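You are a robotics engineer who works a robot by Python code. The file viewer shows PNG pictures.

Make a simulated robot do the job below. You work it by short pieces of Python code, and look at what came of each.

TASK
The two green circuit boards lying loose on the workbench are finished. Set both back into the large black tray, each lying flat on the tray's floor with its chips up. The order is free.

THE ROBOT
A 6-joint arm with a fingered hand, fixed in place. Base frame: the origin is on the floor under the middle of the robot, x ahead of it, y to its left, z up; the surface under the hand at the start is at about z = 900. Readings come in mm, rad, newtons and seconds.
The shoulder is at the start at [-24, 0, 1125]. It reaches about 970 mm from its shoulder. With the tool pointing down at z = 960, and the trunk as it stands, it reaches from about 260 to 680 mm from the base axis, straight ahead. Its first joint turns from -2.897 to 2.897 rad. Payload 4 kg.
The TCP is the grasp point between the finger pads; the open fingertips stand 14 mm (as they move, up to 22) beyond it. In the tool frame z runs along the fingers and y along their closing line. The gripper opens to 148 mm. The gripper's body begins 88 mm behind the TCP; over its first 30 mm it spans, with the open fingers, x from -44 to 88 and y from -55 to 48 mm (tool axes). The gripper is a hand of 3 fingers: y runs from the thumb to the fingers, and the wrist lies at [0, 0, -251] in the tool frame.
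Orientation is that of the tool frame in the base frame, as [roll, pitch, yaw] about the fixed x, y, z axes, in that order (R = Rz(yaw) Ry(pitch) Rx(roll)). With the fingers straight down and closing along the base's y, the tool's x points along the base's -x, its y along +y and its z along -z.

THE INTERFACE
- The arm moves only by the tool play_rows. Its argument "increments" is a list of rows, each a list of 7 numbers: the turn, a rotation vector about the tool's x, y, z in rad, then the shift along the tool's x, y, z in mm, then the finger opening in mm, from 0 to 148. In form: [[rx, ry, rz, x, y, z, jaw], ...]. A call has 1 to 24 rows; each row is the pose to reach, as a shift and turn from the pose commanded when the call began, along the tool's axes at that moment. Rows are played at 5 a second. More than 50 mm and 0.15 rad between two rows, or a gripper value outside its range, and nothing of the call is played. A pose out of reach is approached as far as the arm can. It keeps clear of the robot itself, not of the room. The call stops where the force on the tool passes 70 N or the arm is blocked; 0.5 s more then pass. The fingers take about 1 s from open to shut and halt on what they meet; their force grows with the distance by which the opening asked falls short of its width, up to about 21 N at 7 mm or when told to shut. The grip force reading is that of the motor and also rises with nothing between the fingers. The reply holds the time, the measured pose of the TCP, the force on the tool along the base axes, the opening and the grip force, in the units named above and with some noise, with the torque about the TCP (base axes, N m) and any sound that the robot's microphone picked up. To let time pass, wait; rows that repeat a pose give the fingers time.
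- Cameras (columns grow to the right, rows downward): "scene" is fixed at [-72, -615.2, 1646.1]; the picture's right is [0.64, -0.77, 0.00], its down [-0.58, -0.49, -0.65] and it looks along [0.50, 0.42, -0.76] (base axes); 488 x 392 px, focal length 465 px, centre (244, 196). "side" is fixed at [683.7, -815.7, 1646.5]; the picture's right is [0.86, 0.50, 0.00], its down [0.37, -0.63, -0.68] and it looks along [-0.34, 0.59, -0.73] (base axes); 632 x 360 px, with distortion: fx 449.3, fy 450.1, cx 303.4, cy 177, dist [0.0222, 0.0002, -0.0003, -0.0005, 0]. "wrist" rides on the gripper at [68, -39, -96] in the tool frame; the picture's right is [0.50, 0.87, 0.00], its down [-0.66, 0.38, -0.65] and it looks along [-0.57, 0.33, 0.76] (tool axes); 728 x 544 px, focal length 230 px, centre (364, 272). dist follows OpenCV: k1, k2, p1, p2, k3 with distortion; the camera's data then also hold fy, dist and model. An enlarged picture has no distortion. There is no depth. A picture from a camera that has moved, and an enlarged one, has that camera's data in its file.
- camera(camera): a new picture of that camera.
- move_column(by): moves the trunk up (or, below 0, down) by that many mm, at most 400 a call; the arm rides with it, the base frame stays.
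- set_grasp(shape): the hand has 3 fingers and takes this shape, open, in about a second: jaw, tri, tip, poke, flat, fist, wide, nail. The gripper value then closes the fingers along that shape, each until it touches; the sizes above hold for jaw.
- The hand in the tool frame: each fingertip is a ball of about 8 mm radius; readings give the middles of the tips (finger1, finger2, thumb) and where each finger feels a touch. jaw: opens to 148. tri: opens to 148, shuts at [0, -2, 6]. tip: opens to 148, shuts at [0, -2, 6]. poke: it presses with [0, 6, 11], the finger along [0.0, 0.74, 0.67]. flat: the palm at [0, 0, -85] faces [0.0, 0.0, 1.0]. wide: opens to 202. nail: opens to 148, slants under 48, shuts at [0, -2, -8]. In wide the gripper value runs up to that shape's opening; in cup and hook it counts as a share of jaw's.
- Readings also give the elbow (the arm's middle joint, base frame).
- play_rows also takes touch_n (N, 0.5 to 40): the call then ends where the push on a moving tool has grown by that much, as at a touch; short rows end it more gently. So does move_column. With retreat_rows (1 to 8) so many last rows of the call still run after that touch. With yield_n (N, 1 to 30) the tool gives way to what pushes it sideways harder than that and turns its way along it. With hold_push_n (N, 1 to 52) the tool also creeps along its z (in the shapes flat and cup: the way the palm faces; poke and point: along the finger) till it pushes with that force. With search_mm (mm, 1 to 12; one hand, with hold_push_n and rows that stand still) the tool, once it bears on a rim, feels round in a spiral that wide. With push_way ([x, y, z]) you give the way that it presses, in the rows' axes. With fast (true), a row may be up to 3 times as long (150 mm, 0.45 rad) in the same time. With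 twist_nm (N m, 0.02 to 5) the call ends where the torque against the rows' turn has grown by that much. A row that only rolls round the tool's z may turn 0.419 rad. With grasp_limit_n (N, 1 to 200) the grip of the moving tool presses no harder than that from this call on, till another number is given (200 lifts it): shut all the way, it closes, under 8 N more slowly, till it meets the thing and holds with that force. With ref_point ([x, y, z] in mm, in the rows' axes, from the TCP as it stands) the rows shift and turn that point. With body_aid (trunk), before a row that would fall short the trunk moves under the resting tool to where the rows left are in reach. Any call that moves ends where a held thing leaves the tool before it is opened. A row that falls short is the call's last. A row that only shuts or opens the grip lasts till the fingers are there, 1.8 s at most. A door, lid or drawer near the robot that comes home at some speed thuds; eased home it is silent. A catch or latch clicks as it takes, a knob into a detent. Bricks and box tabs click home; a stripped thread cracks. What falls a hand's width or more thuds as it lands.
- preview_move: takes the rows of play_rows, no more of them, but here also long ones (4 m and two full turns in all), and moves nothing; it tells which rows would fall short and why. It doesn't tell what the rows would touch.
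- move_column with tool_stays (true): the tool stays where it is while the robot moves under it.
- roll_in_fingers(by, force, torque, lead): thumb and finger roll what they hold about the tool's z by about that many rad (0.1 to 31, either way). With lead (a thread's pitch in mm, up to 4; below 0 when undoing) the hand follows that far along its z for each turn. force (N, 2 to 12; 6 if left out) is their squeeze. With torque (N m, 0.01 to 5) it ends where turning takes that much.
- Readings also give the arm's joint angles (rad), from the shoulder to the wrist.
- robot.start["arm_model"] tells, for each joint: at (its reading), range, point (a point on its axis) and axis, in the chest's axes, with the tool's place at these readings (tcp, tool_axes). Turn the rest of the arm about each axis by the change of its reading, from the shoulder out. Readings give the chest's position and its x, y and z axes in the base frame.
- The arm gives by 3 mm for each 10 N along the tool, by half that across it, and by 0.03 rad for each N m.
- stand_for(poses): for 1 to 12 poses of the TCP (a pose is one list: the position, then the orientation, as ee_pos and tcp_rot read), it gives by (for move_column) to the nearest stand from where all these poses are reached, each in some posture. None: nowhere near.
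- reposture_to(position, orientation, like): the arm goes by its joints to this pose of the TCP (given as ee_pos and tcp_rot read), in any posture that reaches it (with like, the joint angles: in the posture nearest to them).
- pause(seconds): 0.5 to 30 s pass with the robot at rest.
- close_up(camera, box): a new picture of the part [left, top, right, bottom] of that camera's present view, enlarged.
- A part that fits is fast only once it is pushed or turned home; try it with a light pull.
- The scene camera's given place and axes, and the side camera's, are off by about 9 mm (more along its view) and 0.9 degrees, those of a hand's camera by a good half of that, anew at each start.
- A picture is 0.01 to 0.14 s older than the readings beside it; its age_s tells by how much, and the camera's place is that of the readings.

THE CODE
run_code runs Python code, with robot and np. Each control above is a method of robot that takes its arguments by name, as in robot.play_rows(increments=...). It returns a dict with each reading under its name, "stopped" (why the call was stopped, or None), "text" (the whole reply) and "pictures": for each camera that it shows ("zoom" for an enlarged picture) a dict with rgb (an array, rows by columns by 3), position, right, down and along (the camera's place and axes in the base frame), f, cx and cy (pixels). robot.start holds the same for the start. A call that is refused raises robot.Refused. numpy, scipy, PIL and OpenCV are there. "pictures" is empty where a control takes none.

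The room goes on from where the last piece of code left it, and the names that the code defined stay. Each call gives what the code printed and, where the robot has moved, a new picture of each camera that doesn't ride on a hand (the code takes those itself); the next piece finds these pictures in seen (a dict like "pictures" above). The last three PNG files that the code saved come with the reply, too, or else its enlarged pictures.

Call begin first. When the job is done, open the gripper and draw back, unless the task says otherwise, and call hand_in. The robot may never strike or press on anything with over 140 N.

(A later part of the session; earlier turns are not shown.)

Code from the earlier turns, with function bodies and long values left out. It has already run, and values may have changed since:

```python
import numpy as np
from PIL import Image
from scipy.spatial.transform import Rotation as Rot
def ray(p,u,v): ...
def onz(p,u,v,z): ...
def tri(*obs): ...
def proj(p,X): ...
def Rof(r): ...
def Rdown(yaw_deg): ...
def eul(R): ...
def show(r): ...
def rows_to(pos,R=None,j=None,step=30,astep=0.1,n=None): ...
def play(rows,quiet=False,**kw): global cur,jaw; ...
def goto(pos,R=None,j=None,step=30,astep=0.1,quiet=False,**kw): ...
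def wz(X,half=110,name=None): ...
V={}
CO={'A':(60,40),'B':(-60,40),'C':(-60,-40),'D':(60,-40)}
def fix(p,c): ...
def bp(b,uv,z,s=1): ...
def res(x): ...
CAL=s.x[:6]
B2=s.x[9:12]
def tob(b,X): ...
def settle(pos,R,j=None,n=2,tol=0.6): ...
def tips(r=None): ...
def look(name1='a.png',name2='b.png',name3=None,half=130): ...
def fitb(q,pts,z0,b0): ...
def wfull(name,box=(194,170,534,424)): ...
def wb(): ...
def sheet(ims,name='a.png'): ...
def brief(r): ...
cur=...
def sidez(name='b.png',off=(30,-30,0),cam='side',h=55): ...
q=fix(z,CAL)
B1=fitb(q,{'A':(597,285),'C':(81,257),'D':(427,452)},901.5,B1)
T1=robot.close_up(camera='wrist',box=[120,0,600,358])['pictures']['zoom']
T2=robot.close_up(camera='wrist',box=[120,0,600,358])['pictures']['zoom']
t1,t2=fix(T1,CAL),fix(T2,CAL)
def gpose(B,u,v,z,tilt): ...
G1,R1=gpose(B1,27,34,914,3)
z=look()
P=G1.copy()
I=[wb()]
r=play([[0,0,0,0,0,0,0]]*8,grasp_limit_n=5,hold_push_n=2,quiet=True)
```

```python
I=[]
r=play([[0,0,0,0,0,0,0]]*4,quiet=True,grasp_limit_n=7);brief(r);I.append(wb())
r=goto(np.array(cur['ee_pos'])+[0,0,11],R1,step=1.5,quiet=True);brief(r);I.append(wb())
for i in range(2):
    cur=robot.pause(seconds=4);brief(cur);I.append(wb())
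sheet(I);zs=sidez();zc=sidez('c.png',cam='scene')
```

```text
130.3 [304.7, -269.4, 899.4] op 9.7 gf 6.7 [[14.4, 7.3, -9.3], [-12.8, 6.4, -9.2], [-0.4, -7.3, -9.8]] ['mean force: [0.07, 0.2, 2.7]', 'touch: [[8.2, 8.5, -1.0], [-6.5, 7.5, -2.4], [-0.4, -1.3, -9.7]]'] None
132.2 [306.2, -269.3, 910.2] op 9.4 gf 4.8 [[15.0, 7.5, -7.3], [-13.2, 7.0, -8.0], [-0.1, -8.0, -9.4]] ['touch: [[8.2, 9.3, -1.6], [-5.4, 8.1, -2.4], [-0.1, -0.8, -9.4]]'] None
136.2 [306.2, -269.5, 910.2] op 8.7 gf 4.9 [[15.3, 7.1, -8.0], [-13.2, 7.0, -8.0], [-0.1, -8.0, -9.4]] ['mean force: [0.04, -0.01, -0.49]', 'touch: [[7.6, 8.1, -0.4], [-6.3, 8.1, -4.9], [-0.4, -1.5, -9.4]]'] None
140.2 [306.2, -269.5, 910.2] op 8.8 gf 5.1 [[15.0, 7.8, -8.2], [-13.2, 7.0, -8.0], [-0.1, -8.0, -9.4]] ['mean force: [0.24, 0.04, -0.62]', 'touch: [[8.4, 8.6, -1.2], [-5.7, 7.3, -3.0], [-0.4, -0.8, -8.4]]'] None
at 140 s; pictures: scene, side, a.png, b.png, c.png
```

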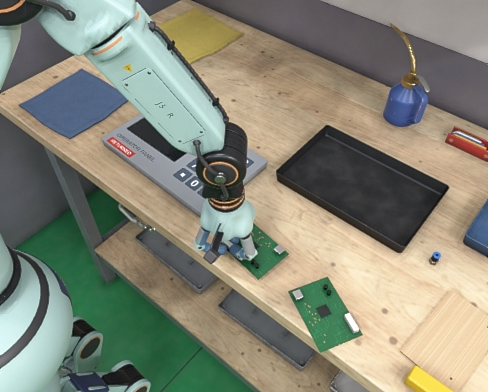

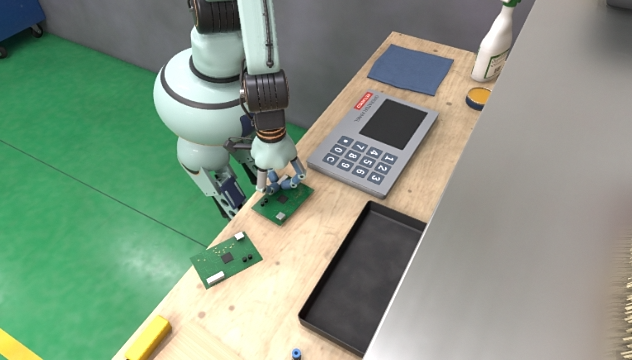

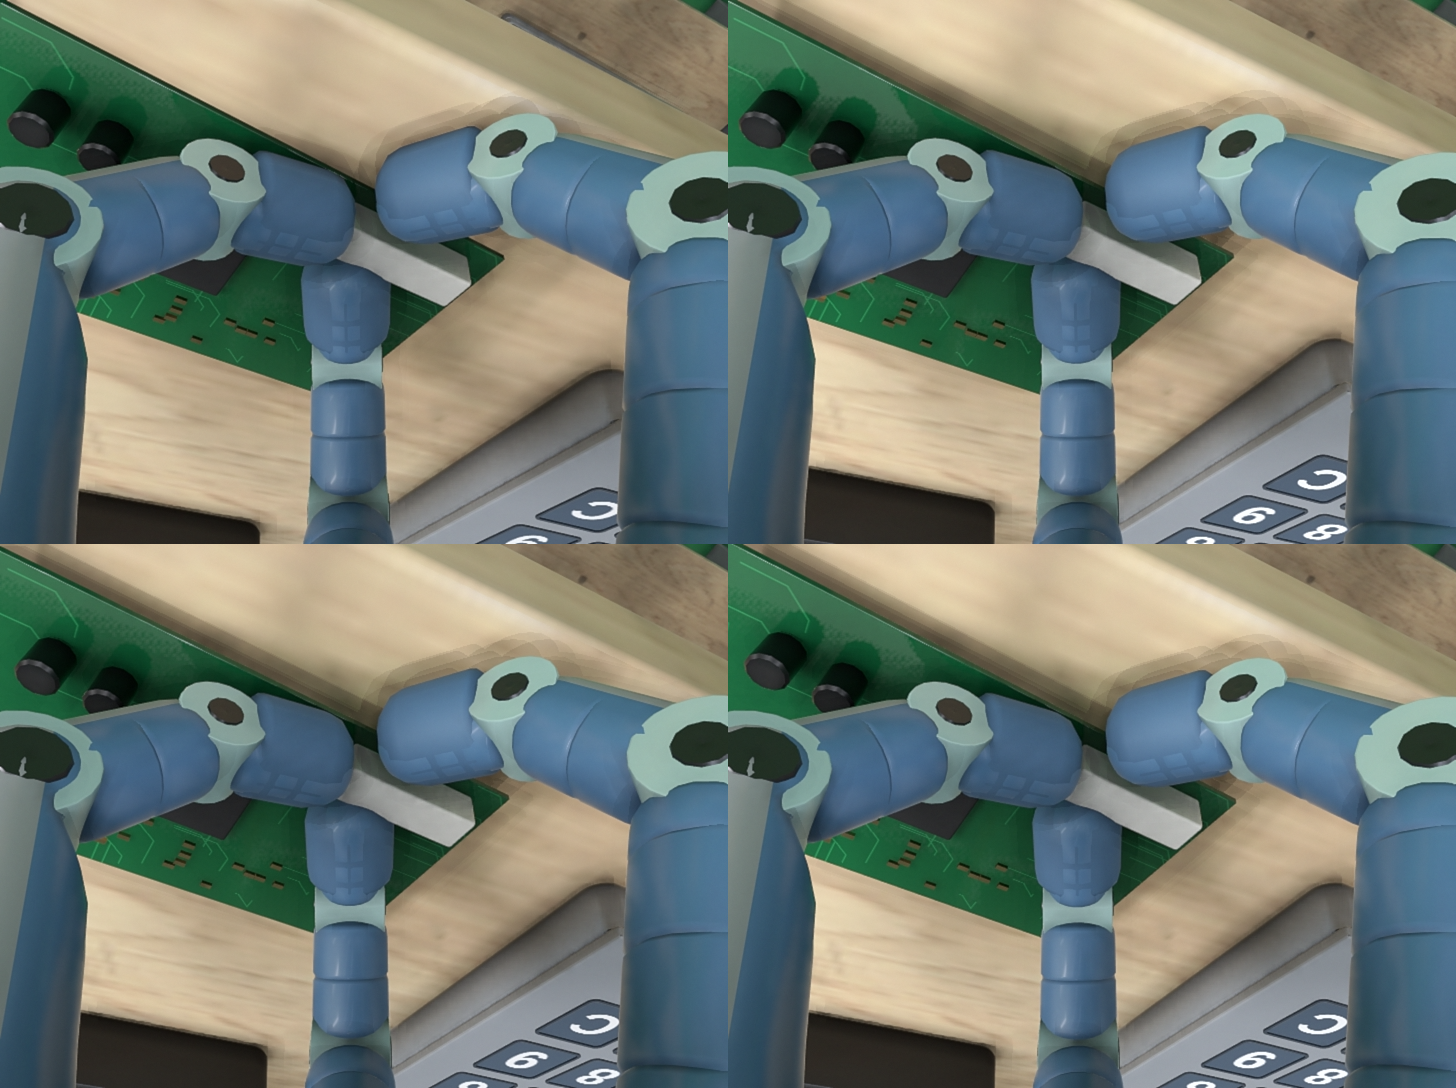

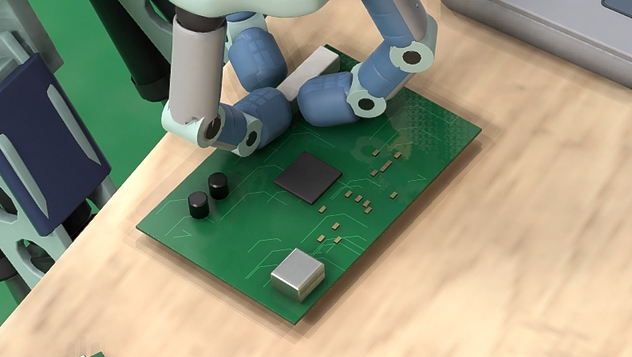

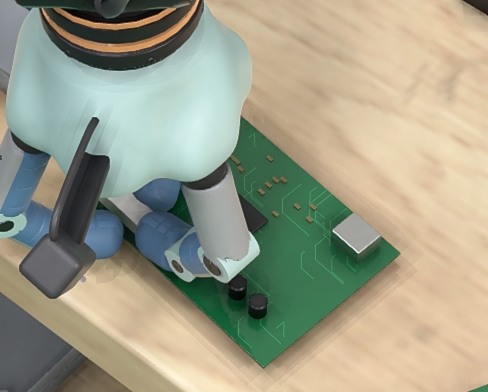

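```python
w=fix(I[-1],CAL);Rt=Rof(cur);pt=np.array(cur['ee_pos'])
def onfinger(px,ang,off):
    o,d=ray(w,*px);o=Rt.T@(o-pt);d=Rt.T@d
    e=np.array([np.cos(ang),np.sin(ang),0]);n=np.array([np.sin(ang),-np.cos(ang),0])
    X=o+d*(off-n@o)/(n@d);return X@e,X[2]
for px in [(509,143),(698,200),(540,116),(728,152)]:print(px,onfinger(px,np.radians(30),9))
Rg=R1.copy();th0=np.degrees(B1[2])
def Rfor(th): return Rot.from_euler('z',th-th0,degrees=True).as_matrix()@Rg
for th,x,y in [(90,565,-360),(90,565,-380),(90,565,-400),(90,560,-410),(80,560,-400),(90,565,-420)]:
    rows=rows_to((x,y,950),Rfor(th),n=8)+rows_to((x,y,902),Rfor(th),n=1)
    print(th,x,y,round(np.hypot(x,y)),robot.preview_move(increments=rows)['text'].split('\n')[:-1])
```

```text
(509, 143) (np.float64(37.843100699788415), np.float64(-17.562526143145888))
(698, 200) (np.float64(56.01778150255453), np.float64(-44.82592548591253))
(540, 116) (np.float64(44.10279229229835), np.float64(-14.12845817253961))
(728, 152) (np.float64(62.05825570925552), np.float64(-39.05116398403459))
90 565 -360 670 ['every row is in reach']
90 565 -380 681 ['every row is in reach']
90 565 -400 692 ['every row is in reach']
90 560 -410 694 ['every row is in reach']
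80 560 -400 688 ['every row is in reach']
90 565 -420 704 ['every row is in reach']
at 140 s; pictures: scene, side
```

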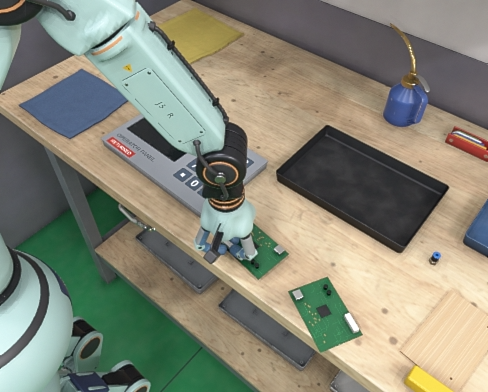

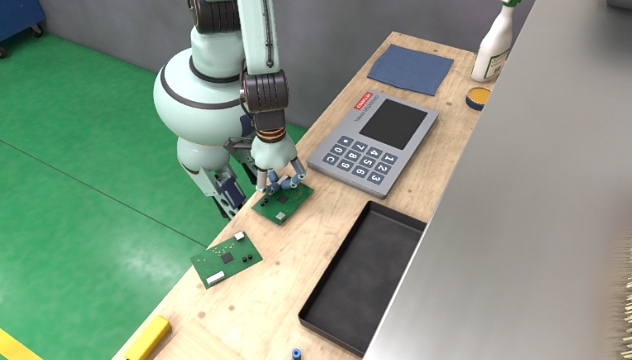

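```python
def smooth(pos,R,n,**kw):
    last=rows_to(pos,R,n=1)[0]
    s=[(1-np.cos(np.pi*k/n))/2 for k in range(1,n+1)]
    r=play([[*(float(a*t) for a in last[:6]),last[6]] for t in s],quiet=True,**kw);brief(r);return r
Rp=Rfor(89)
I=[]
r=smooth((395,-300,920),Rp,14)
if not r['stopped']:
    I.append(wb());r=smooth((410,-320,950),Rp,8)
if not r['stopped']:
    r=smooth((565,-411,948),Rp,20);I.append(wb())
show(cur);sheet(I);zc=sidez('c.png',cam='scene',h=90)
```

```text
143.3 [393.9, -299.1, 920.2] op 8.9 gf 5.4 [[15.0, 7.8, -8.2], [-13.2, 7.0, -8.0], [-0.1, -9.7, -8.9]] ['touch: [[7.6, 8.8, -1.4], [-5.5, 8.6, -3.2], [0.1, -0.5, -9.4]]'] None
145.2 [410.7, -322.3, 949.0] op 8.9 gf 4.8 [[15.0, 7.8, -8.2], [-13.2, 7.0, -8.0], [-0.1, -9.7, -8.9]] ['touch: [[7.9, 8.9, -1.5], [-6.1, 8.2, -3.1], [-0.3, -2.1, -9.1]]'] None
149.7 [563.0, -409.7, 950.0] op 9.2 gf 5.2 [[15.0, 7.8, -8.2], [-13.2, 7.0, -8.0], [0.1, -7.9, -9.2]] ['touch: [[7.7, 8.8, -0.7], [-5.9, 7.9, -4.1], [0.6, -0.2, -8.9]]'] None
t 149.7 pos [563.0, -409.7, 950.0] rot [-3.138, 0.056, 3.123] F [0.2, 0.4, -1.1] T [-0.01, 0.0, 0.0] open 9.2 gf 5.2 stop None
    fingertips: [[15.0, 7.8, -8.2], [-13.2, 7.0, -8.0], [0.1, -7.9, -9.2]] | touch: [[7.7, 8.8, -0.7], [-5.9, 7.9, -4.1], [0.6, -0.2, -8.9]] | joint angles: [0.632, 1.058, 0.0, 0.625, 0.112, 1.306, -2.206] | joints allow a turn about the tool's z of: [5.061, -0.698]
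at 150 s; pictures: scene, side, a.png, c.png
```

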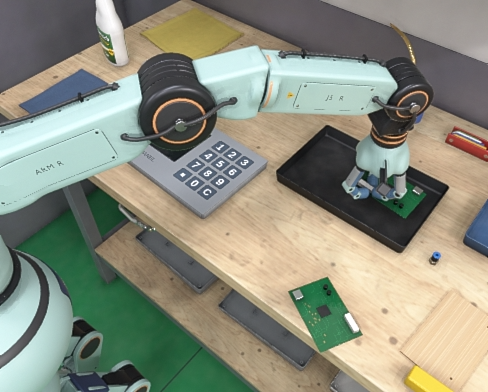

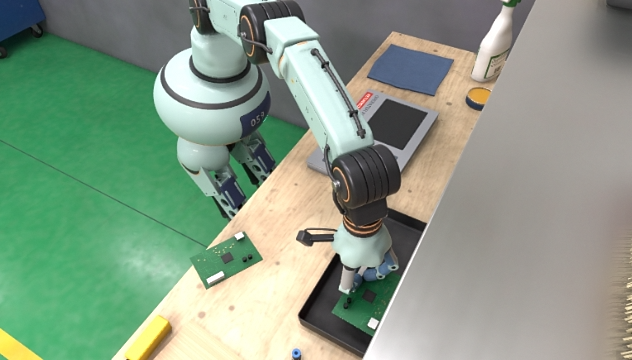

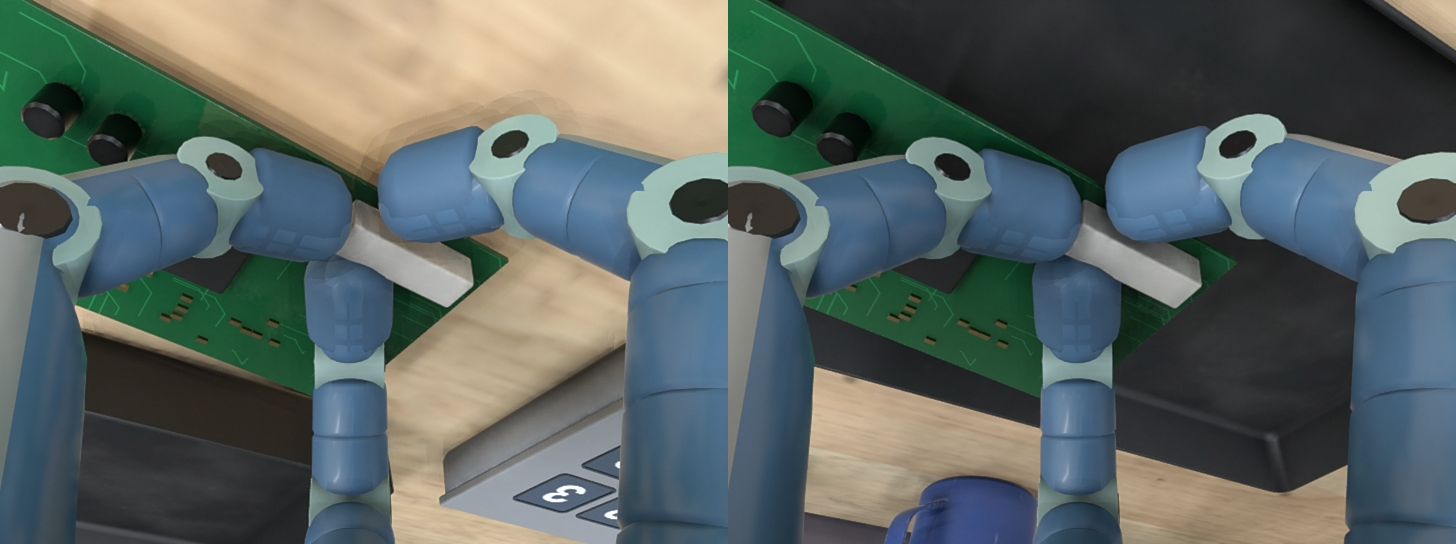

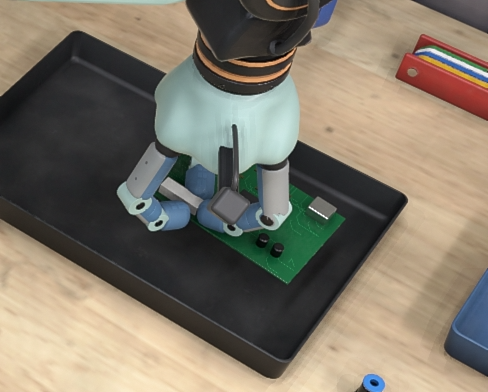

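```python
r=goto((566,-411,915),Rp,step=5,touch_n=3,quiet=True);brief(r)
if not r['stopped']:
    r=goto((566,-411,898),Rp,step=1.2,touch_n=1.8,quiet=True);brief(r)
cur=robot.pause(seconds=0.6);brief(cur)
sheet([wb(),robot.camera(camera='wrist')['pictures']['wrist']]);zc=sidez('c.png',cam='scene',h=80)
```

```text
151.6 [566.6, -410.5, 913.2] op 9.2 gf 5.3 [[15.0, 7.8, -8.2], [-13.2, 7.0, -8.0], [0.1, -7.9, -9.2]] ['touch: [[7.7, 8.3, -1.2], [-6.3, 8.3, -3.3], [-0.2, -2.0, -9.3]]'] None
154.1 [565.9, -412.9, 904.3] op 9.5 gf 4.6 [[14.6, 7.7, -7.8], [-13.2, 7.0, -8.0], [0.1, -7.9, -9.2]] ['touch: [[7.9, 8.6, -1.4], [-5.8, 7.9, -3.9], [0.1, -1.4, -8.3]]'] stopped in row 10: the force on the tool changed by as much as was asked; the commanded pose now lies on the row's line, as far along as the tool got
154.7 [566.0, -412.9, 904.3] op 9.5 gf 5.0 [[14.6, 7.7, -7.8], [-13.2, 7.0, -8.0], [0.1, -7.9, -9.2]] ['mean force: [-0.3, -0.33, -0.15]', 'touch: [[8.1, 9.2, -0.8], [-6.1, 7.5, -3.6], [0.5, -1.5, -8.4]]'] None
at 155 s; pictures: scene, side, a.png, c.png
```

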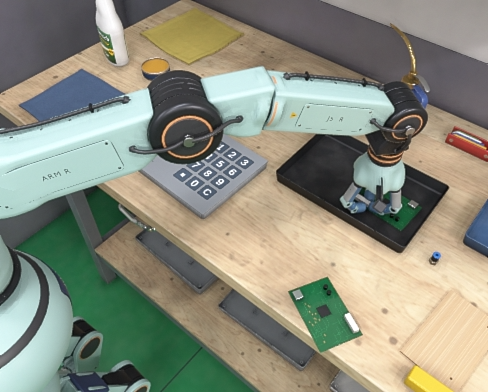

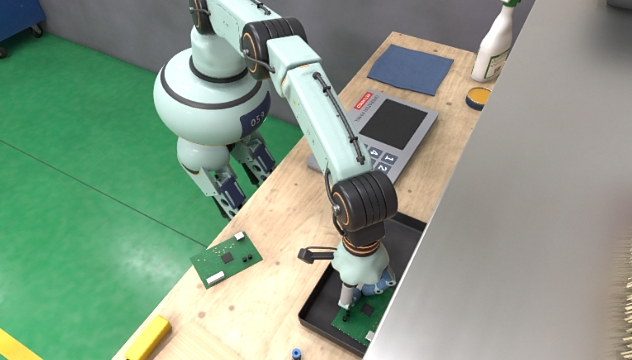

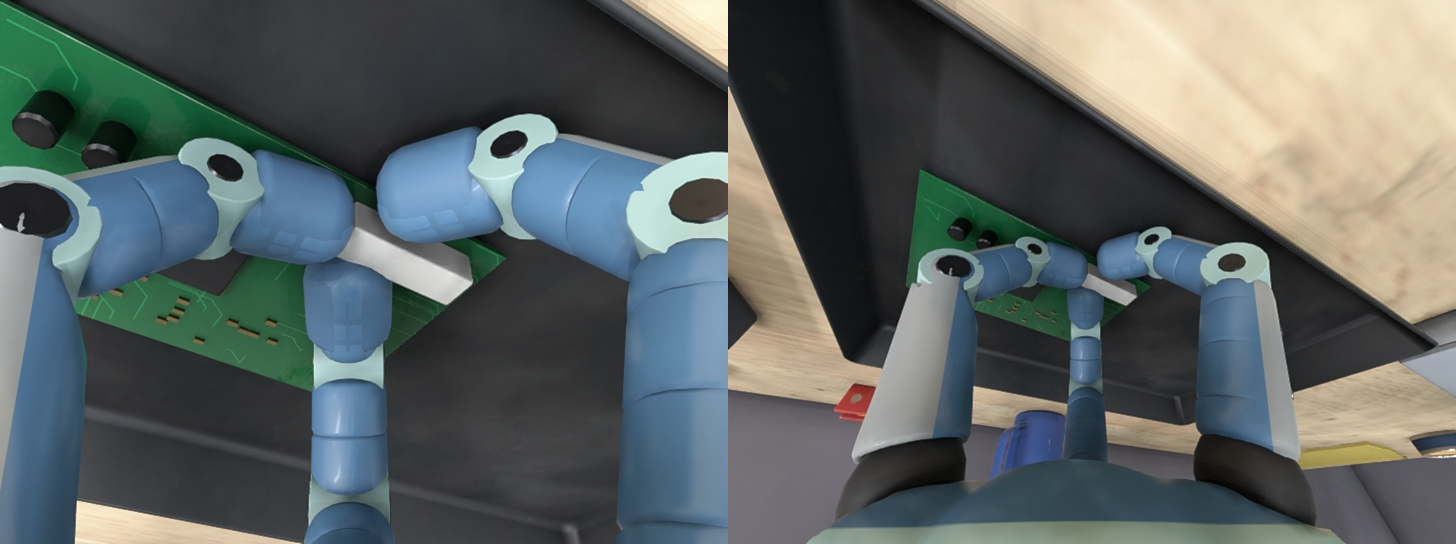

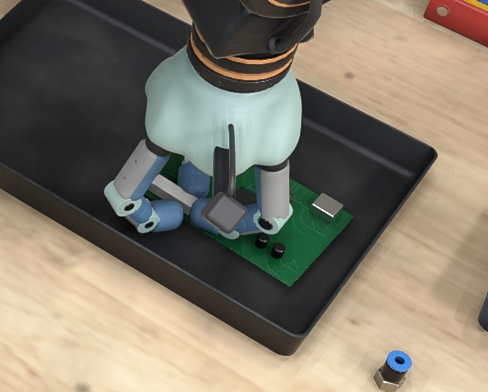

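```python
r=play([[0,0,0,0,0,0,24]]*3,quiet=True);brief(r)
P=np.array(cur['ee_pos'])
r=goto(P+[0,0,15],Rp,step=3,quiet=True);brief(r)
r=goto((555,-405,985),Rp,step=15,quiet=True);brief(r)
play([[0,0,0,0,0,0,130]]*2,quiet=True,grasp_limit_n=200)
z=wz((600,-432,905),130,'a.png');V['1t']=z
r=goto((330,-470,1000),Rdown(-100),quiet=True);show(r)
Image.fromarray(robot.close_up(camera='scene',box=[265,110,465,270])['pictures']['zoom']['rgb']).save('b.png')
```

```text
156.1 [566.1, -412.8, 904.8] op 25.4 gf 0.0 [[17.4, 9.7, -7.8], [-17.1, 10.5, -8.6], [0.0, -21.0, -7.5]] ['mean force: [-0.13, 0.04, 0.61]', 'touch: [-, -, [2.7, -16.9, -1.7]]'] None
157.7 [566.0, -411.4, 920.6] op 24.9 gf 0.0 [[17.4, 9.7, -7.8], [-17.1, 10.5, -8.6], [0.0, -21.0, -7.5]] [] None
159.1 [556.3, -405.4, 985.2] op 24.9 gf 0.1 [[17.4, 9.7, -7.8], [-17.1, 10.5, -8.6], [0.0, -21.0, -7.5]] [] None
t 164.7 pos [330.2, -470.5, 1001.6] rot [-3.141, 0.004, 1.399] F [1.0, -0.2, 0.2] T [-0.02, 0.0, 0.02] open 129.9 gf 0.0 stop None
    fingertips: [[63.3, 37.5, 6.1], [-62.7, 36.5, 5.6], [-0.3, -73.0, 5.9]] | joint angles: [0.951, 0.616, 0.0, 1.391, 0.12, 1.059, -0.833] | joints allow a turn about the tool's z of: [3.84, -2.094]
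at 165 s; pictures: scene, side, a.png, b.png
```

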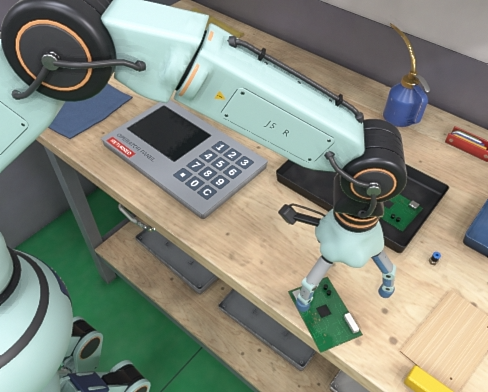

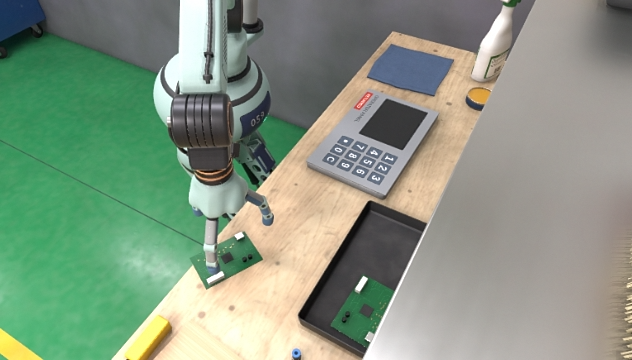

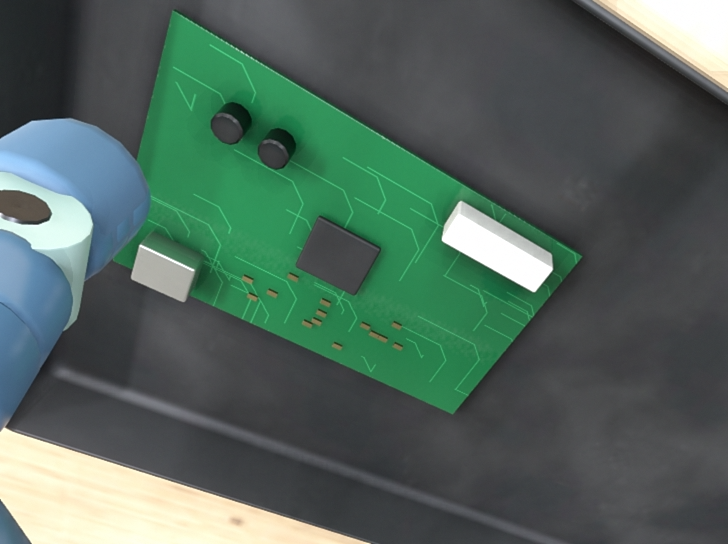

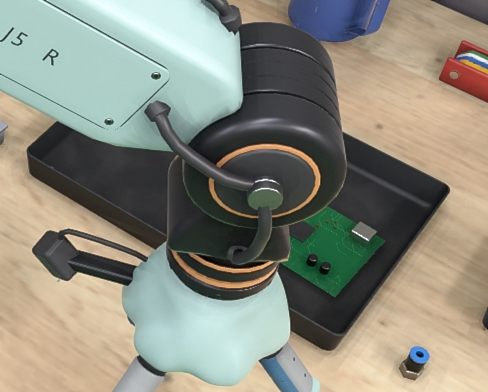

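```python
q=fix(V['1t'],CAL)
B1t=fitb(q,{'A':(582,256),'B':(174,10),'D':(453,414)},905,[600,-432,1.57])
print([bp(B1t,CO[k],905) for k in 'ABCD'])
r=goto((322,-490,980),Rdown(-208),j=148)
z=wz(bp(B2,(0,0),901),140,'a.png');q=fix(z,CAL)
print([proj(q,bp(B2,CO[k],901.5)) for k in 'ABCD'])
```

```text
fit [595.39, -436.654, 1.508] 0.667301201806282
[array([ 559.24, -374.26,  905.  ]), array([ 551.69, -494.02,  905.  ]), array([ 631.53, -499.05,  905.  ]), array([ 639.09, -379.29,  905.  ])]
t 168.9 pos [320.3, -489.3, 978.2] rot [3.141, 0.004, -0.491] F [0.4, -0.2, 0.5] T [0.0, -0.01, -0.01] open 148.2 gf 0.0 stop None
    fingertips: [[71.4, 40.7, 5.5], [-71.4, 40.4, 6.3], [0.0, -82.2, 5.4]] | joint angles: [0.979, 0.672, 0.0, 1.361, 0.126, 1.038, 1.025] | joints allow a turn about the tool's z of: [1.92, -4.014]
[array([584.97, 259.94]), array([200.1 ,  32.51]), array([129.52, 292.77]), array([450.07, 431.32])]
at 169 s; pictures: scene, side, a.png
```

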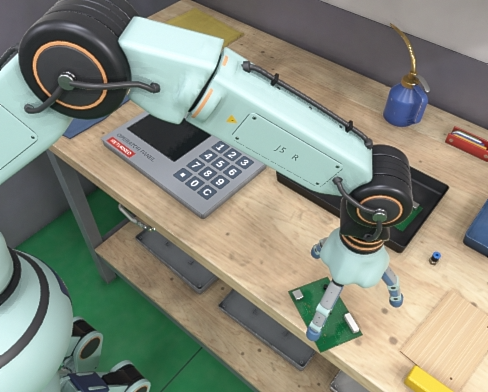

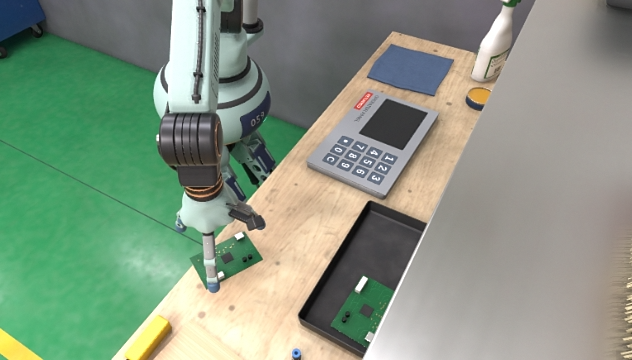

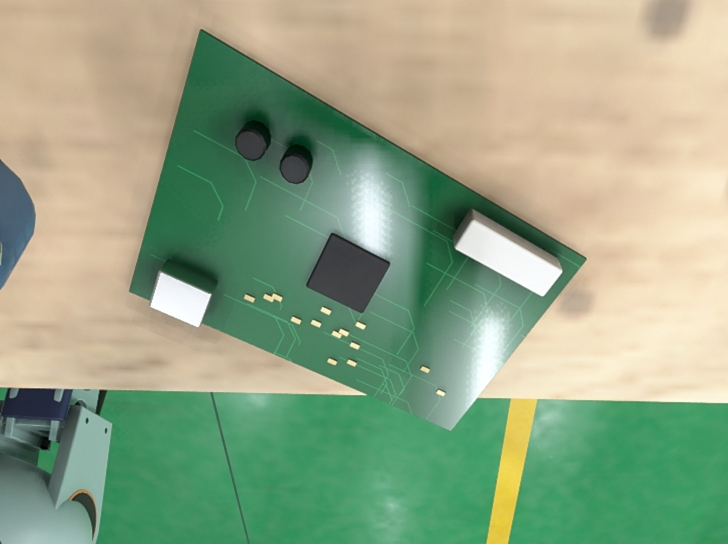

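```python
B2=fitb(q,{'A':(586,259),'B':(201,30),'C':(129,292),'D':(450,431)},901.5,B2)
play([[0,0,0,0,0,0,26]]*3,quiet=True)
G2,R2=gpose(B2,27,33.3,914,3)
goto(G2+[0,0,10],R2,step=12,quiet=True);settle(G2,R2)
P=G2.copy();P[2]=895
r=goto(P,R2,step=1.2,touch_n=2.0,quiet=True);brief(r)
r=play([[0,0,0,0,0,0,26]]*4,hold_push_n=2,quiet=True);brief(r)
print([tob(B2,t) for t in tips()])
I=[wb()];sheet(I);zs=sidez(off=(0,20,0))
```

```text
fit [314.956, -471.452, -2.061] 0.701452531823918
t 174.4 pos [332.6, -511.0, 914.8] rot [3.141, 0.05, -0.493] F [-1.4, -0.4, -0.6] T [0.0, 0.0, -0.01] open 25.6 gf 0.0 stop None
    fingertips: [[18.3, 9.5, -8.0], [-18.2, 10.0, -8.0], [0.6, -20.9, -7.4]] | joint angles: [0.963, 0.852, 0.0, 1.213, 0.101, 1.049, 1.047] | joints allow a turn about the tool's z of: [1.92, -4.014]
177.8 [330.9, -510.5, 901.0] op 26.3 gf 0.0 [[18.3, 9.5, -8.0], [-18.2, 10.0, -8.0], [0.6, -20.9, -7.4]] ['touch: [-, -, [4.6, -17.3, -0.4]]'] stopped in row 15: the force on the tool changed by as much as was asked; the commanded pose now lies on the row's line, as far along as the tool got
178.8 [330.9, -510.5, 901.0] op 26.3 gf 0.1 [[18.3, 9.5, -8.0], [-18.2, 10.0, -8.0], [0.6, -20.9, -7.4]] ['mean force: [-0.18, -0.44, 1.81]', 'touch: [-, -, [3.5, -17.1, -0.8]]'] None
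[array([ 36.36,  51.23, 907.91]), array([ 37.14,  14.79, 909.95]), array([  6.09,  33.3 , 908.47])]
at 179 s; pictures: scene, side, a.png, b.png
```

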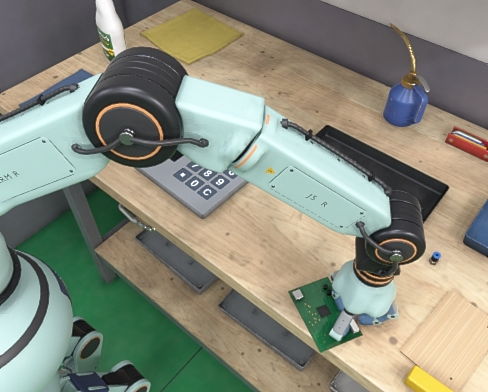

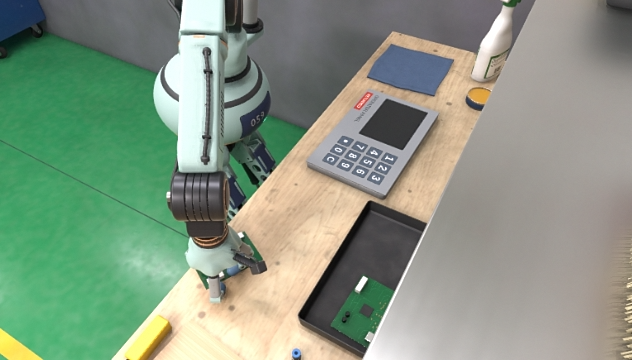

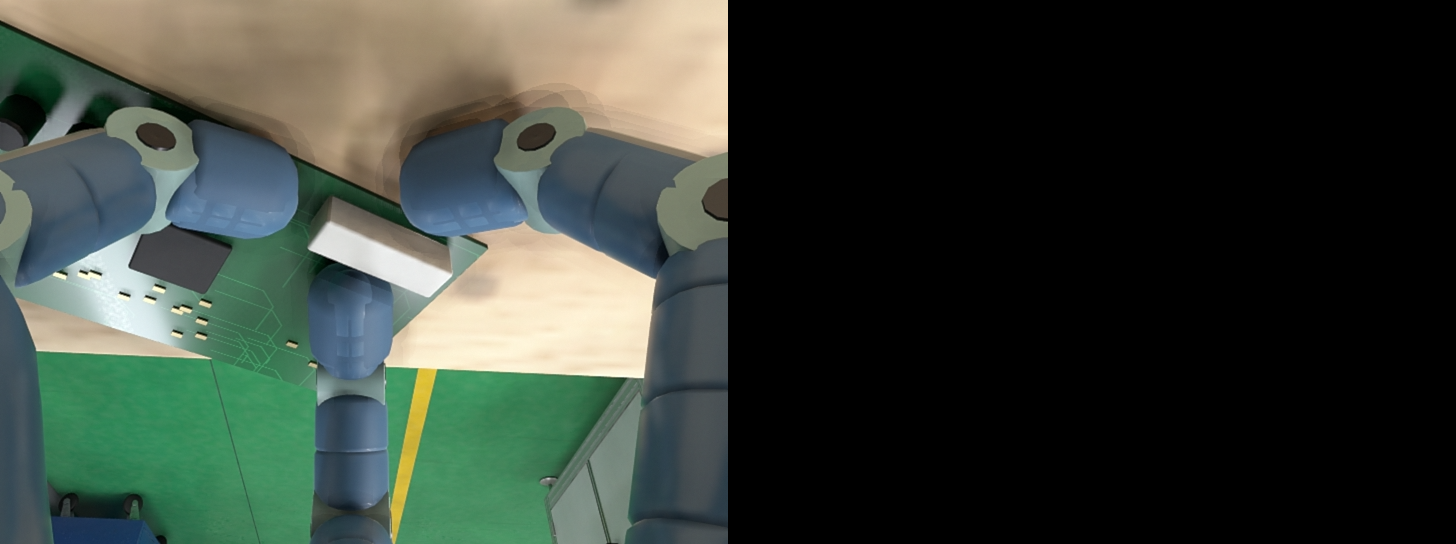

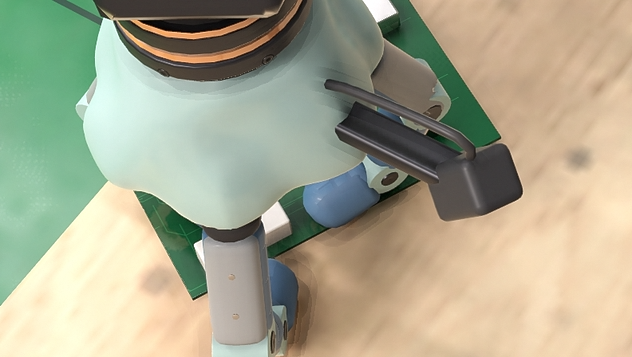

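```python
r=play([[0,0,0,0,0,0,0]]*8,grasp_limit_n=5,hold_push_n=2,quiet=True);brief(r)
I=[wb()]
r=play([[0,0,0,0,0,0,0]]*4,quiet=True,grasp_limit_n=7);brief(r);I.append(wb())
print([tob(B2,t) for t in tips()]);sheet(I)
```

```text
180.8 [329.9, -511.1, 900.3] op 12.5 gf 5.1 [[14.3, 6.7, -9.2], [-13.1, 7.1, -9.4], [0.0, -9.9, -10.0]] ['mean force: [-0.16, 0.01, 1.56]', 'touch: [[5.9, 8.6, -1.1], [-7.4, 7.1, -4.6], [0.3, -4.1, -9.9]]'] None
181.7 [329.9, -511.0, 900.3] op 11.3 gf 6.5 [[14.3, 6.7, -9.2], [-13.1, 7.1, -9.4], [-0.5, -9.9, -9.1]] ['mean force: [0.34, -0.04, 2.56]', 'touch: [[6.1, 8.6, -1.2], [-6.9, 8.1, -3.8], [-0.6, -4.5, -8.0]]'] None
[array([ 34.48,  46.63, 908.67]), array([ 35.09,  19.29, 910.4 ]), array([ 17.99,  31.73, 909.44])]
at 182 s; pictures: scene, side, a.png
```

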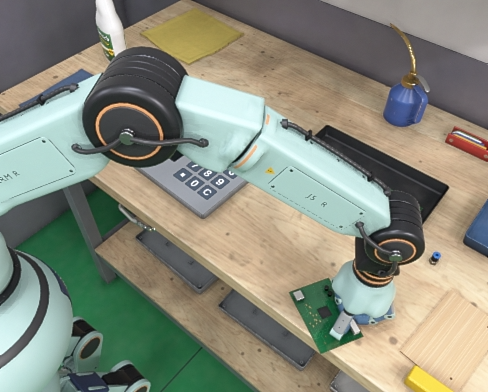

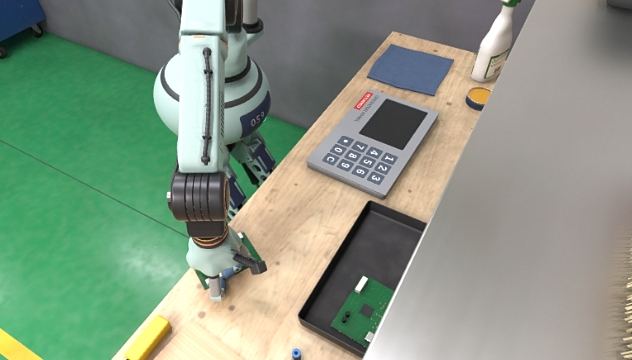

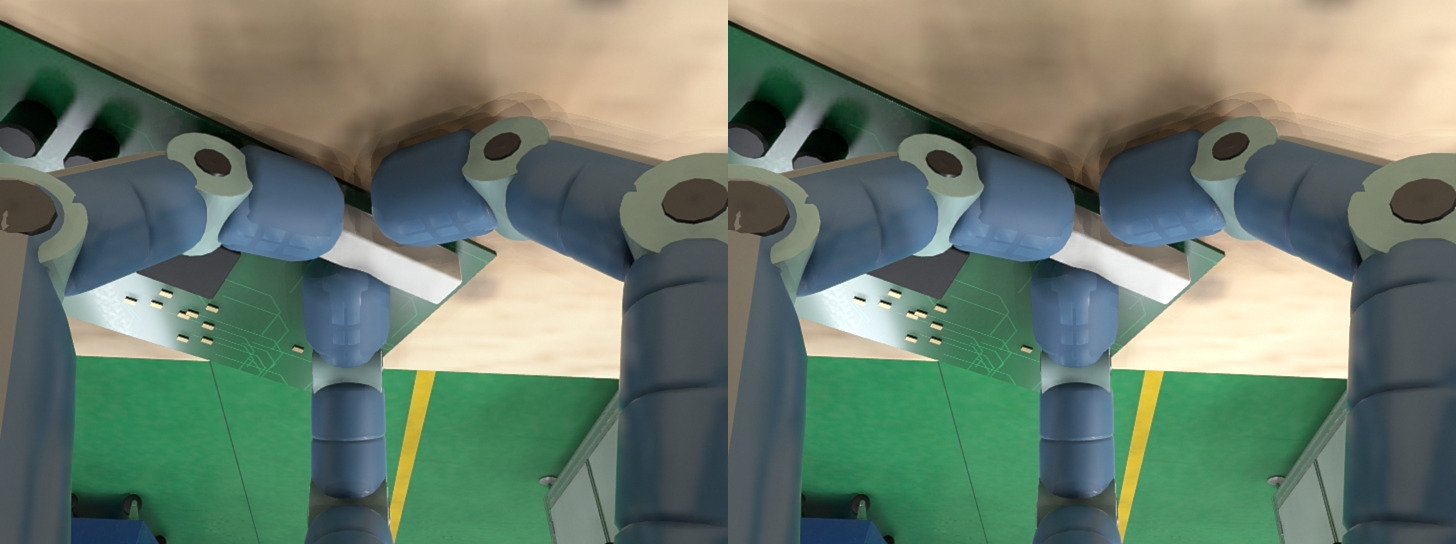

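```python
I=[]
r=goto(np.array(cur['ee_pos'])+[0,0,7],R2,step=1.5,quiet=True);brief(r);I.append(wb())
r=smooth((375,-490,911),R2,10);I.append(wb())
for i in range(2):
    cur=robot.pause(seconds=3);brief(cur);I.append(wb())
sheet(I);zc=sidez('c.png',off=(-10,30,0),cam='scene')
th0=np.degrees(B2[2])%360;Rg=R2.copy()
Rp=Rfor(180)
rows=rows_to((400,-350,920),Rp,n=8)+rows_to((575,-320,950),Rp,n=1)+rows_to((575,-320,902),Rp,n=1)
print(robot.preview_move(increments=rows)['text'])
```

```text
183.0 [330.8, -511.6, 906.1] op 11.4 gf 6.7 [[14.3, 6.7, -9.2], [-13.1, 7.1, -9.4], [-0.5, -9.9, -9.1]] ['touch: [[7.3, 8.4, -1.6], [-7.0, 7.8, -3.7], [0.0, -4.4, -7.8]]'] None
185.3 [375.4, -488.6, 910.9] op 11.3 gf 6.9 [[14.5, 7.5, -7.8], [-14.3, 7.9, -7.0], [-0.5, -9.9, -9.1]] ['touch: [[6.4, 8.0, -0.9], [-7.2, 9.0, -3.6], [0.4, -3.3, -9.2]]'] None
188.3 [375.4, -488.7, 911.0] op 11.2 gf 6.8 [[12.9, 7.2, -7.5], [-14.3, 7.9, -7.0], [-0.5, -9.9, -9.1]] ['mean force: [0.21, -0.12, -0.38]', 'touch: [[7.0, 8.4, -0.7], [-7.1, 9.0, -2.5], [0.0, -2.4, -9.5]]'] None
191.3 [375.4, -488.6, 911.0] op 11.2 gf 7.4 [[12.9, 7.2, -7.5], [-14.3, 7.9, -7.0], [-0.5, -9.9, -9.1]] ['mean force: [0.02, -0.08, -0.36]', 'touch: [[7.3, 8.4, -1.0], [-7.0, 9.0, -2.3], [-0.3, -3.1, -8.9]]'] None
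every row is in reach
fingertips at the last pose, as now bent (base frame): [[567.0, -334.0, 908.0], [566.0, -307.0, 909.0], [584.0, -321.0, 909.0]]
at 191 s; pictures: scene, side, a.png, c.png
```

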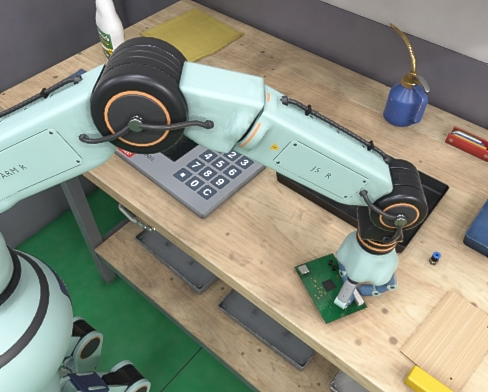

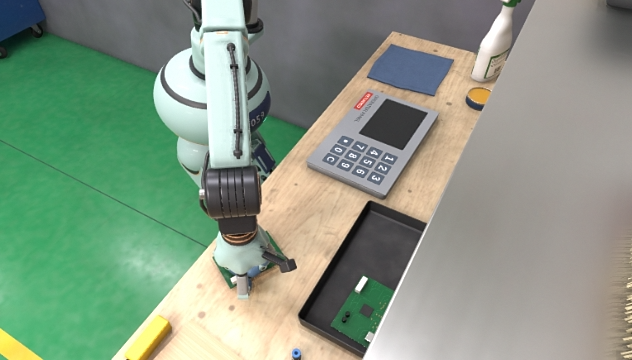

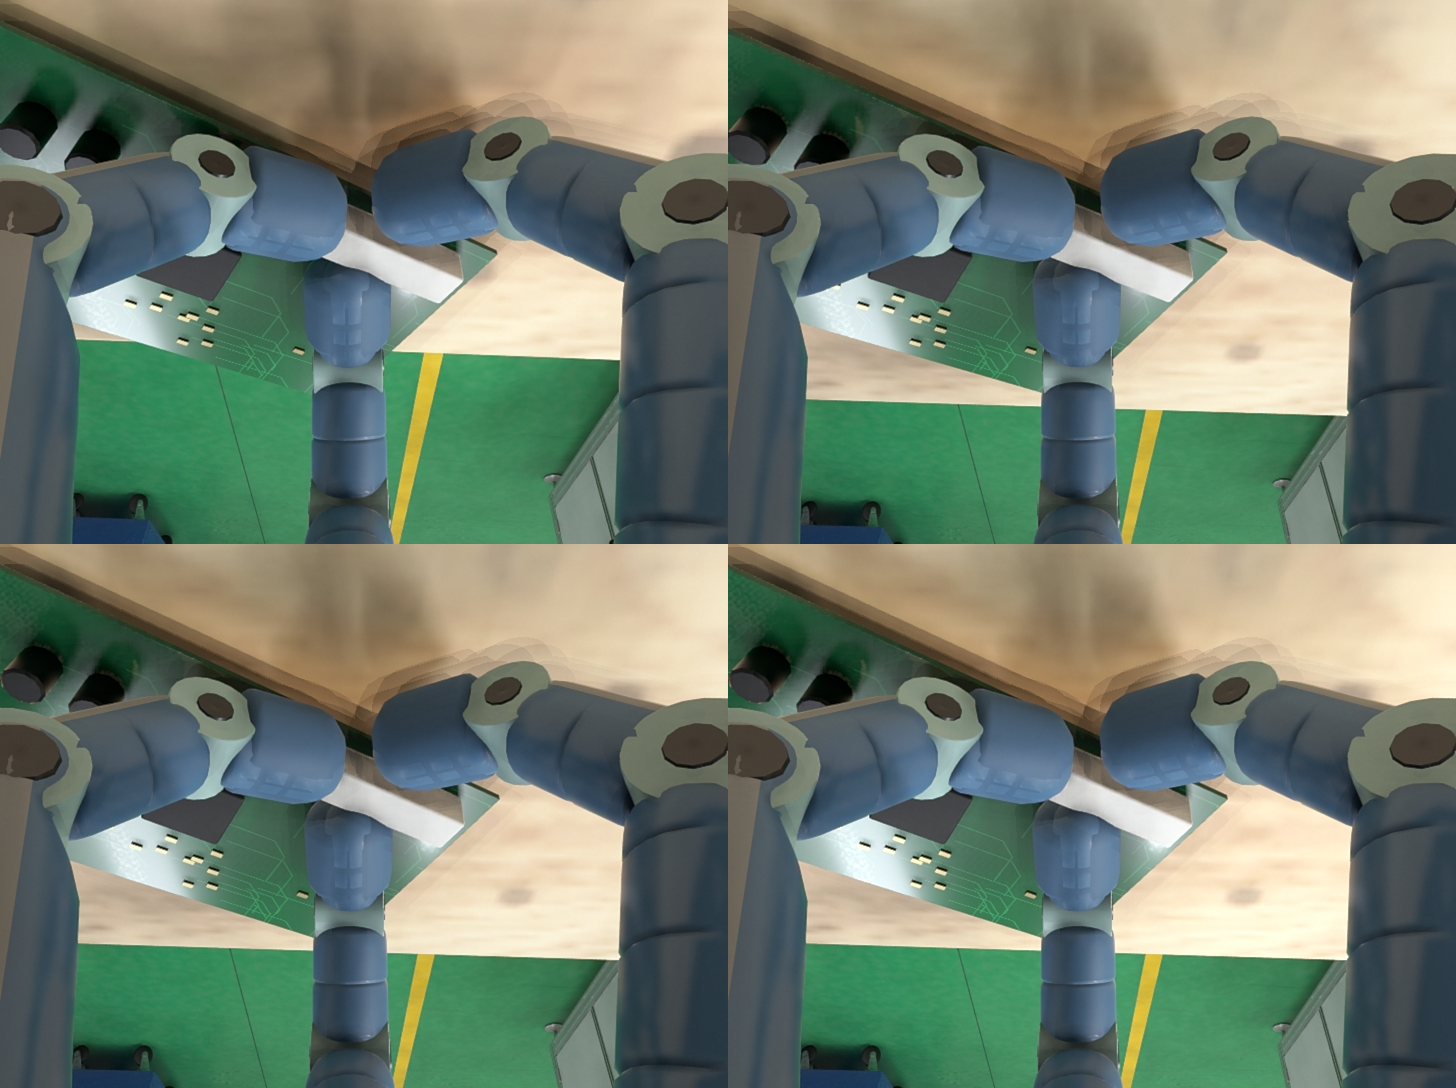

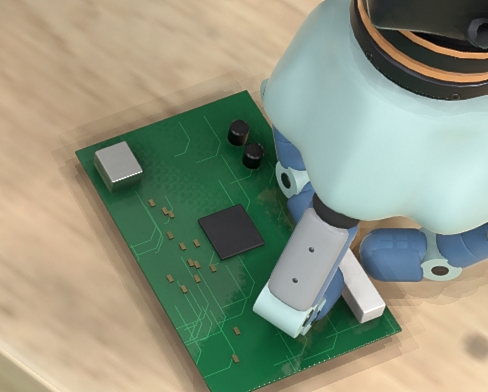

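```python
I=[]
r=smooth((385,-350,921),Rp,24)
if not r['stopped']:
    I.append(wb());r=smooth((400,-335,950),Rp,8)
if not r['stopped']:
    r=smooth((572,-320,948),Rp,20);I.append(wb())
show(cur);sheet(I);zc=sidez('c.png',off=(20,0,-20),cam='scene',h=100);zs=sidez('b.png',off=(0,0,-20),h=100)
```

```text
196.2 [385.4, -351.3, 919.8] op 11.2 gf 7.5 [[12.9, 7.2, -7.5], [-14.3, 7.9, -7.0], [-0.5, -9.9, -9.1]] ['touch: [[6.9, 9.3, -1.5], [-7.2, 8.9, -2.4], [-0.6, -2.8, -8.2]]'] None
198.0 [399.6, -334.4, 949.6] op 11.2 gf 6.6 [[12.9, 7.2, -7.5], [-14.3, 7.9, -7.0], [-0.5, -9.9, -9.1]] ['touch: [[7.1, 9.4, -1.1], [-7.5, 9.2, -2.7], [0.7, -3.1, -9.4]]'] None
202.3 [570.6, -319.9, 949.0] op 11.4 gf 6.3 [[12.6, 7.2, -8.4], [-14.3, 7.9, -7.0], [-0.5, -9.9, -9.1]] ['touch: [[7.3, 8.6, -1.0], [-7.8, 9.6, -2.6], [-0.4, -2.8, -10.0]]'] None
t 202.3 pos [570.6, -319.9, 949.0] rot [-3.141, 0.054, -1.574] F [-1.2, 0.5, 0.3] T [-0.03, 0.04, 0.01] open 11.4 gf 6.3 stop None
    fingertips: [[12.6, 7.2, -8.4], [-14.3, 7.9, -7.0], [-0.5, -9.9, -9.1]] | touch: [[7.3, 8.6, -1.0], [-7.8, 9.6, -2.6], [-0.4, -2.8, -10.0]] | joint angles: [0.522, 0.939, 0.0, 0.853, 0.119, 1.264, 2.59] | joints allow a turn about the tool's z of: [0.349, -5.585]
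at 202 s; pictures: scene, side, a.png, c.png, b.png
```

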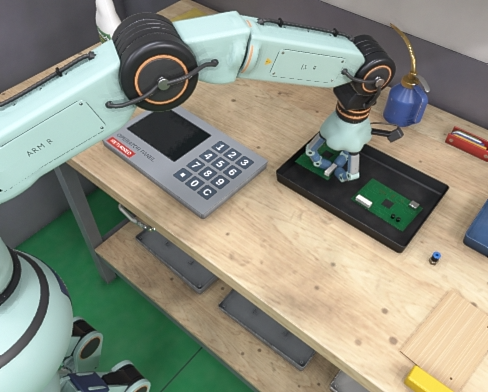

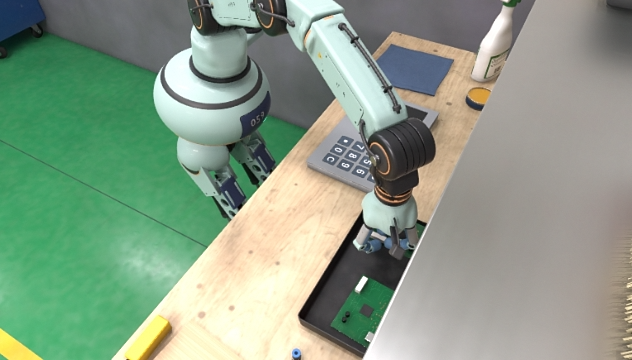

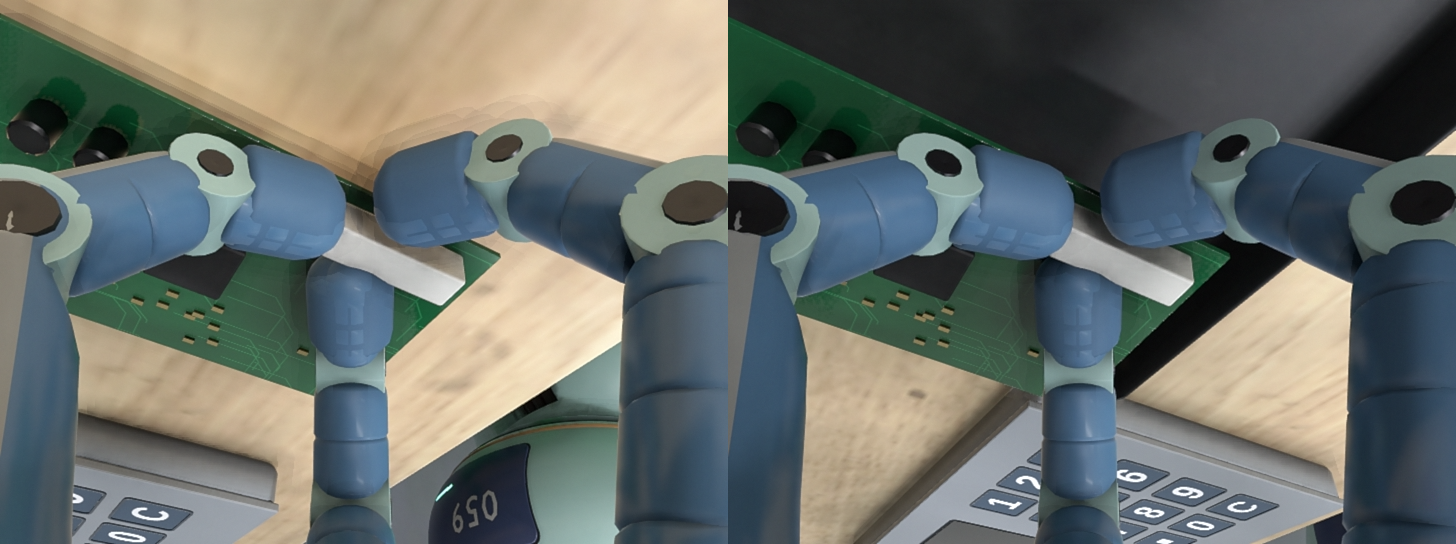

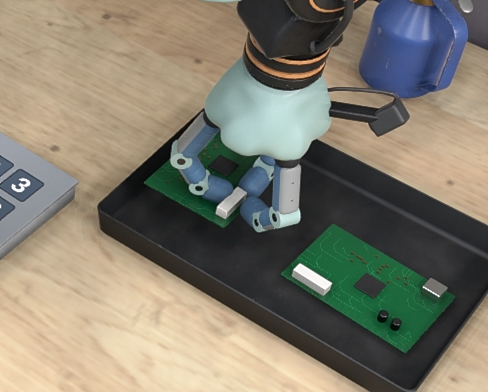

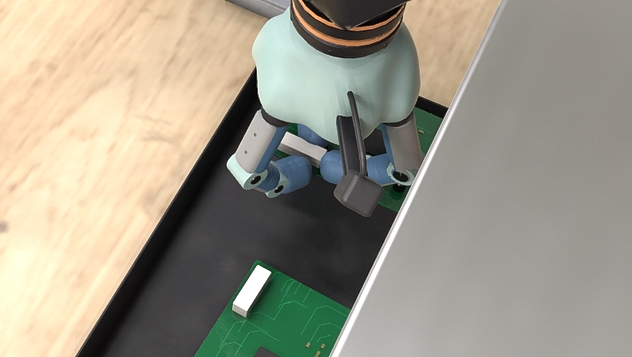

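```python
r=goto((573,-322,915),Rp,step=5,touch_n=3,quiet=True);brief(r)
if not r['stopped']:
    r=goto((573,-322,898),Rp,step=1.2,touch_n=1.8,quiet=True);brief(r)
cur=robot.pause(seconds=0.6);brief(cur)
sheet([wb(),robot.camera(camera='wrist')['pictures']['wrist']]);zc=sidez('c.png',off=(20,0,0),cam='scene',h=80)
```

```text
204.2 [573.6, -321.8, 914.9] op 11.4 gf 7.0 [[12.6, 7.2, -8.4], [-14.3, 7.9, -7.0], [-0.5, -9.9, -9.1]] ['touch: [[6.7, 9.0, -0.9], [-8.0, 9.1, -3.0], [-1.0, -3.5, -8.5]]'] None
207.1 [572.9, -322.2, 904.6] op 11.9 gf 7.0 [[12.6, 7.2, -8.4], [-14.5, 8.1, -8.7], [-0.5, -9.9, -9.1]] ['touch: [[6.5, 8.1, -0.5], [-8.4, 8.7, -4.6], [0.1, -3.3, -8.7]]'] stopped in row 12: the force on the tool changed by as much as was asked; the commanded pose now lies on the row's line, as far along as the tool got
207.7 [573.0, -322.2, 904.6] op 11.9 gf 7.0 [[12.6, 7.2, -8.4], [-14.5, 8.1, -8.7], [-0.5, -9.9, -9.1]] ['mean force: [-0.2, 0.26, 0.08]', 'touch: [[5.4, 8.0, -1.5], [-8.1, 8.5, -4.2], [0.4, -3.0, -9.1]]'] None
at 208 s; pictures: scene, side, a.png, c.png
```

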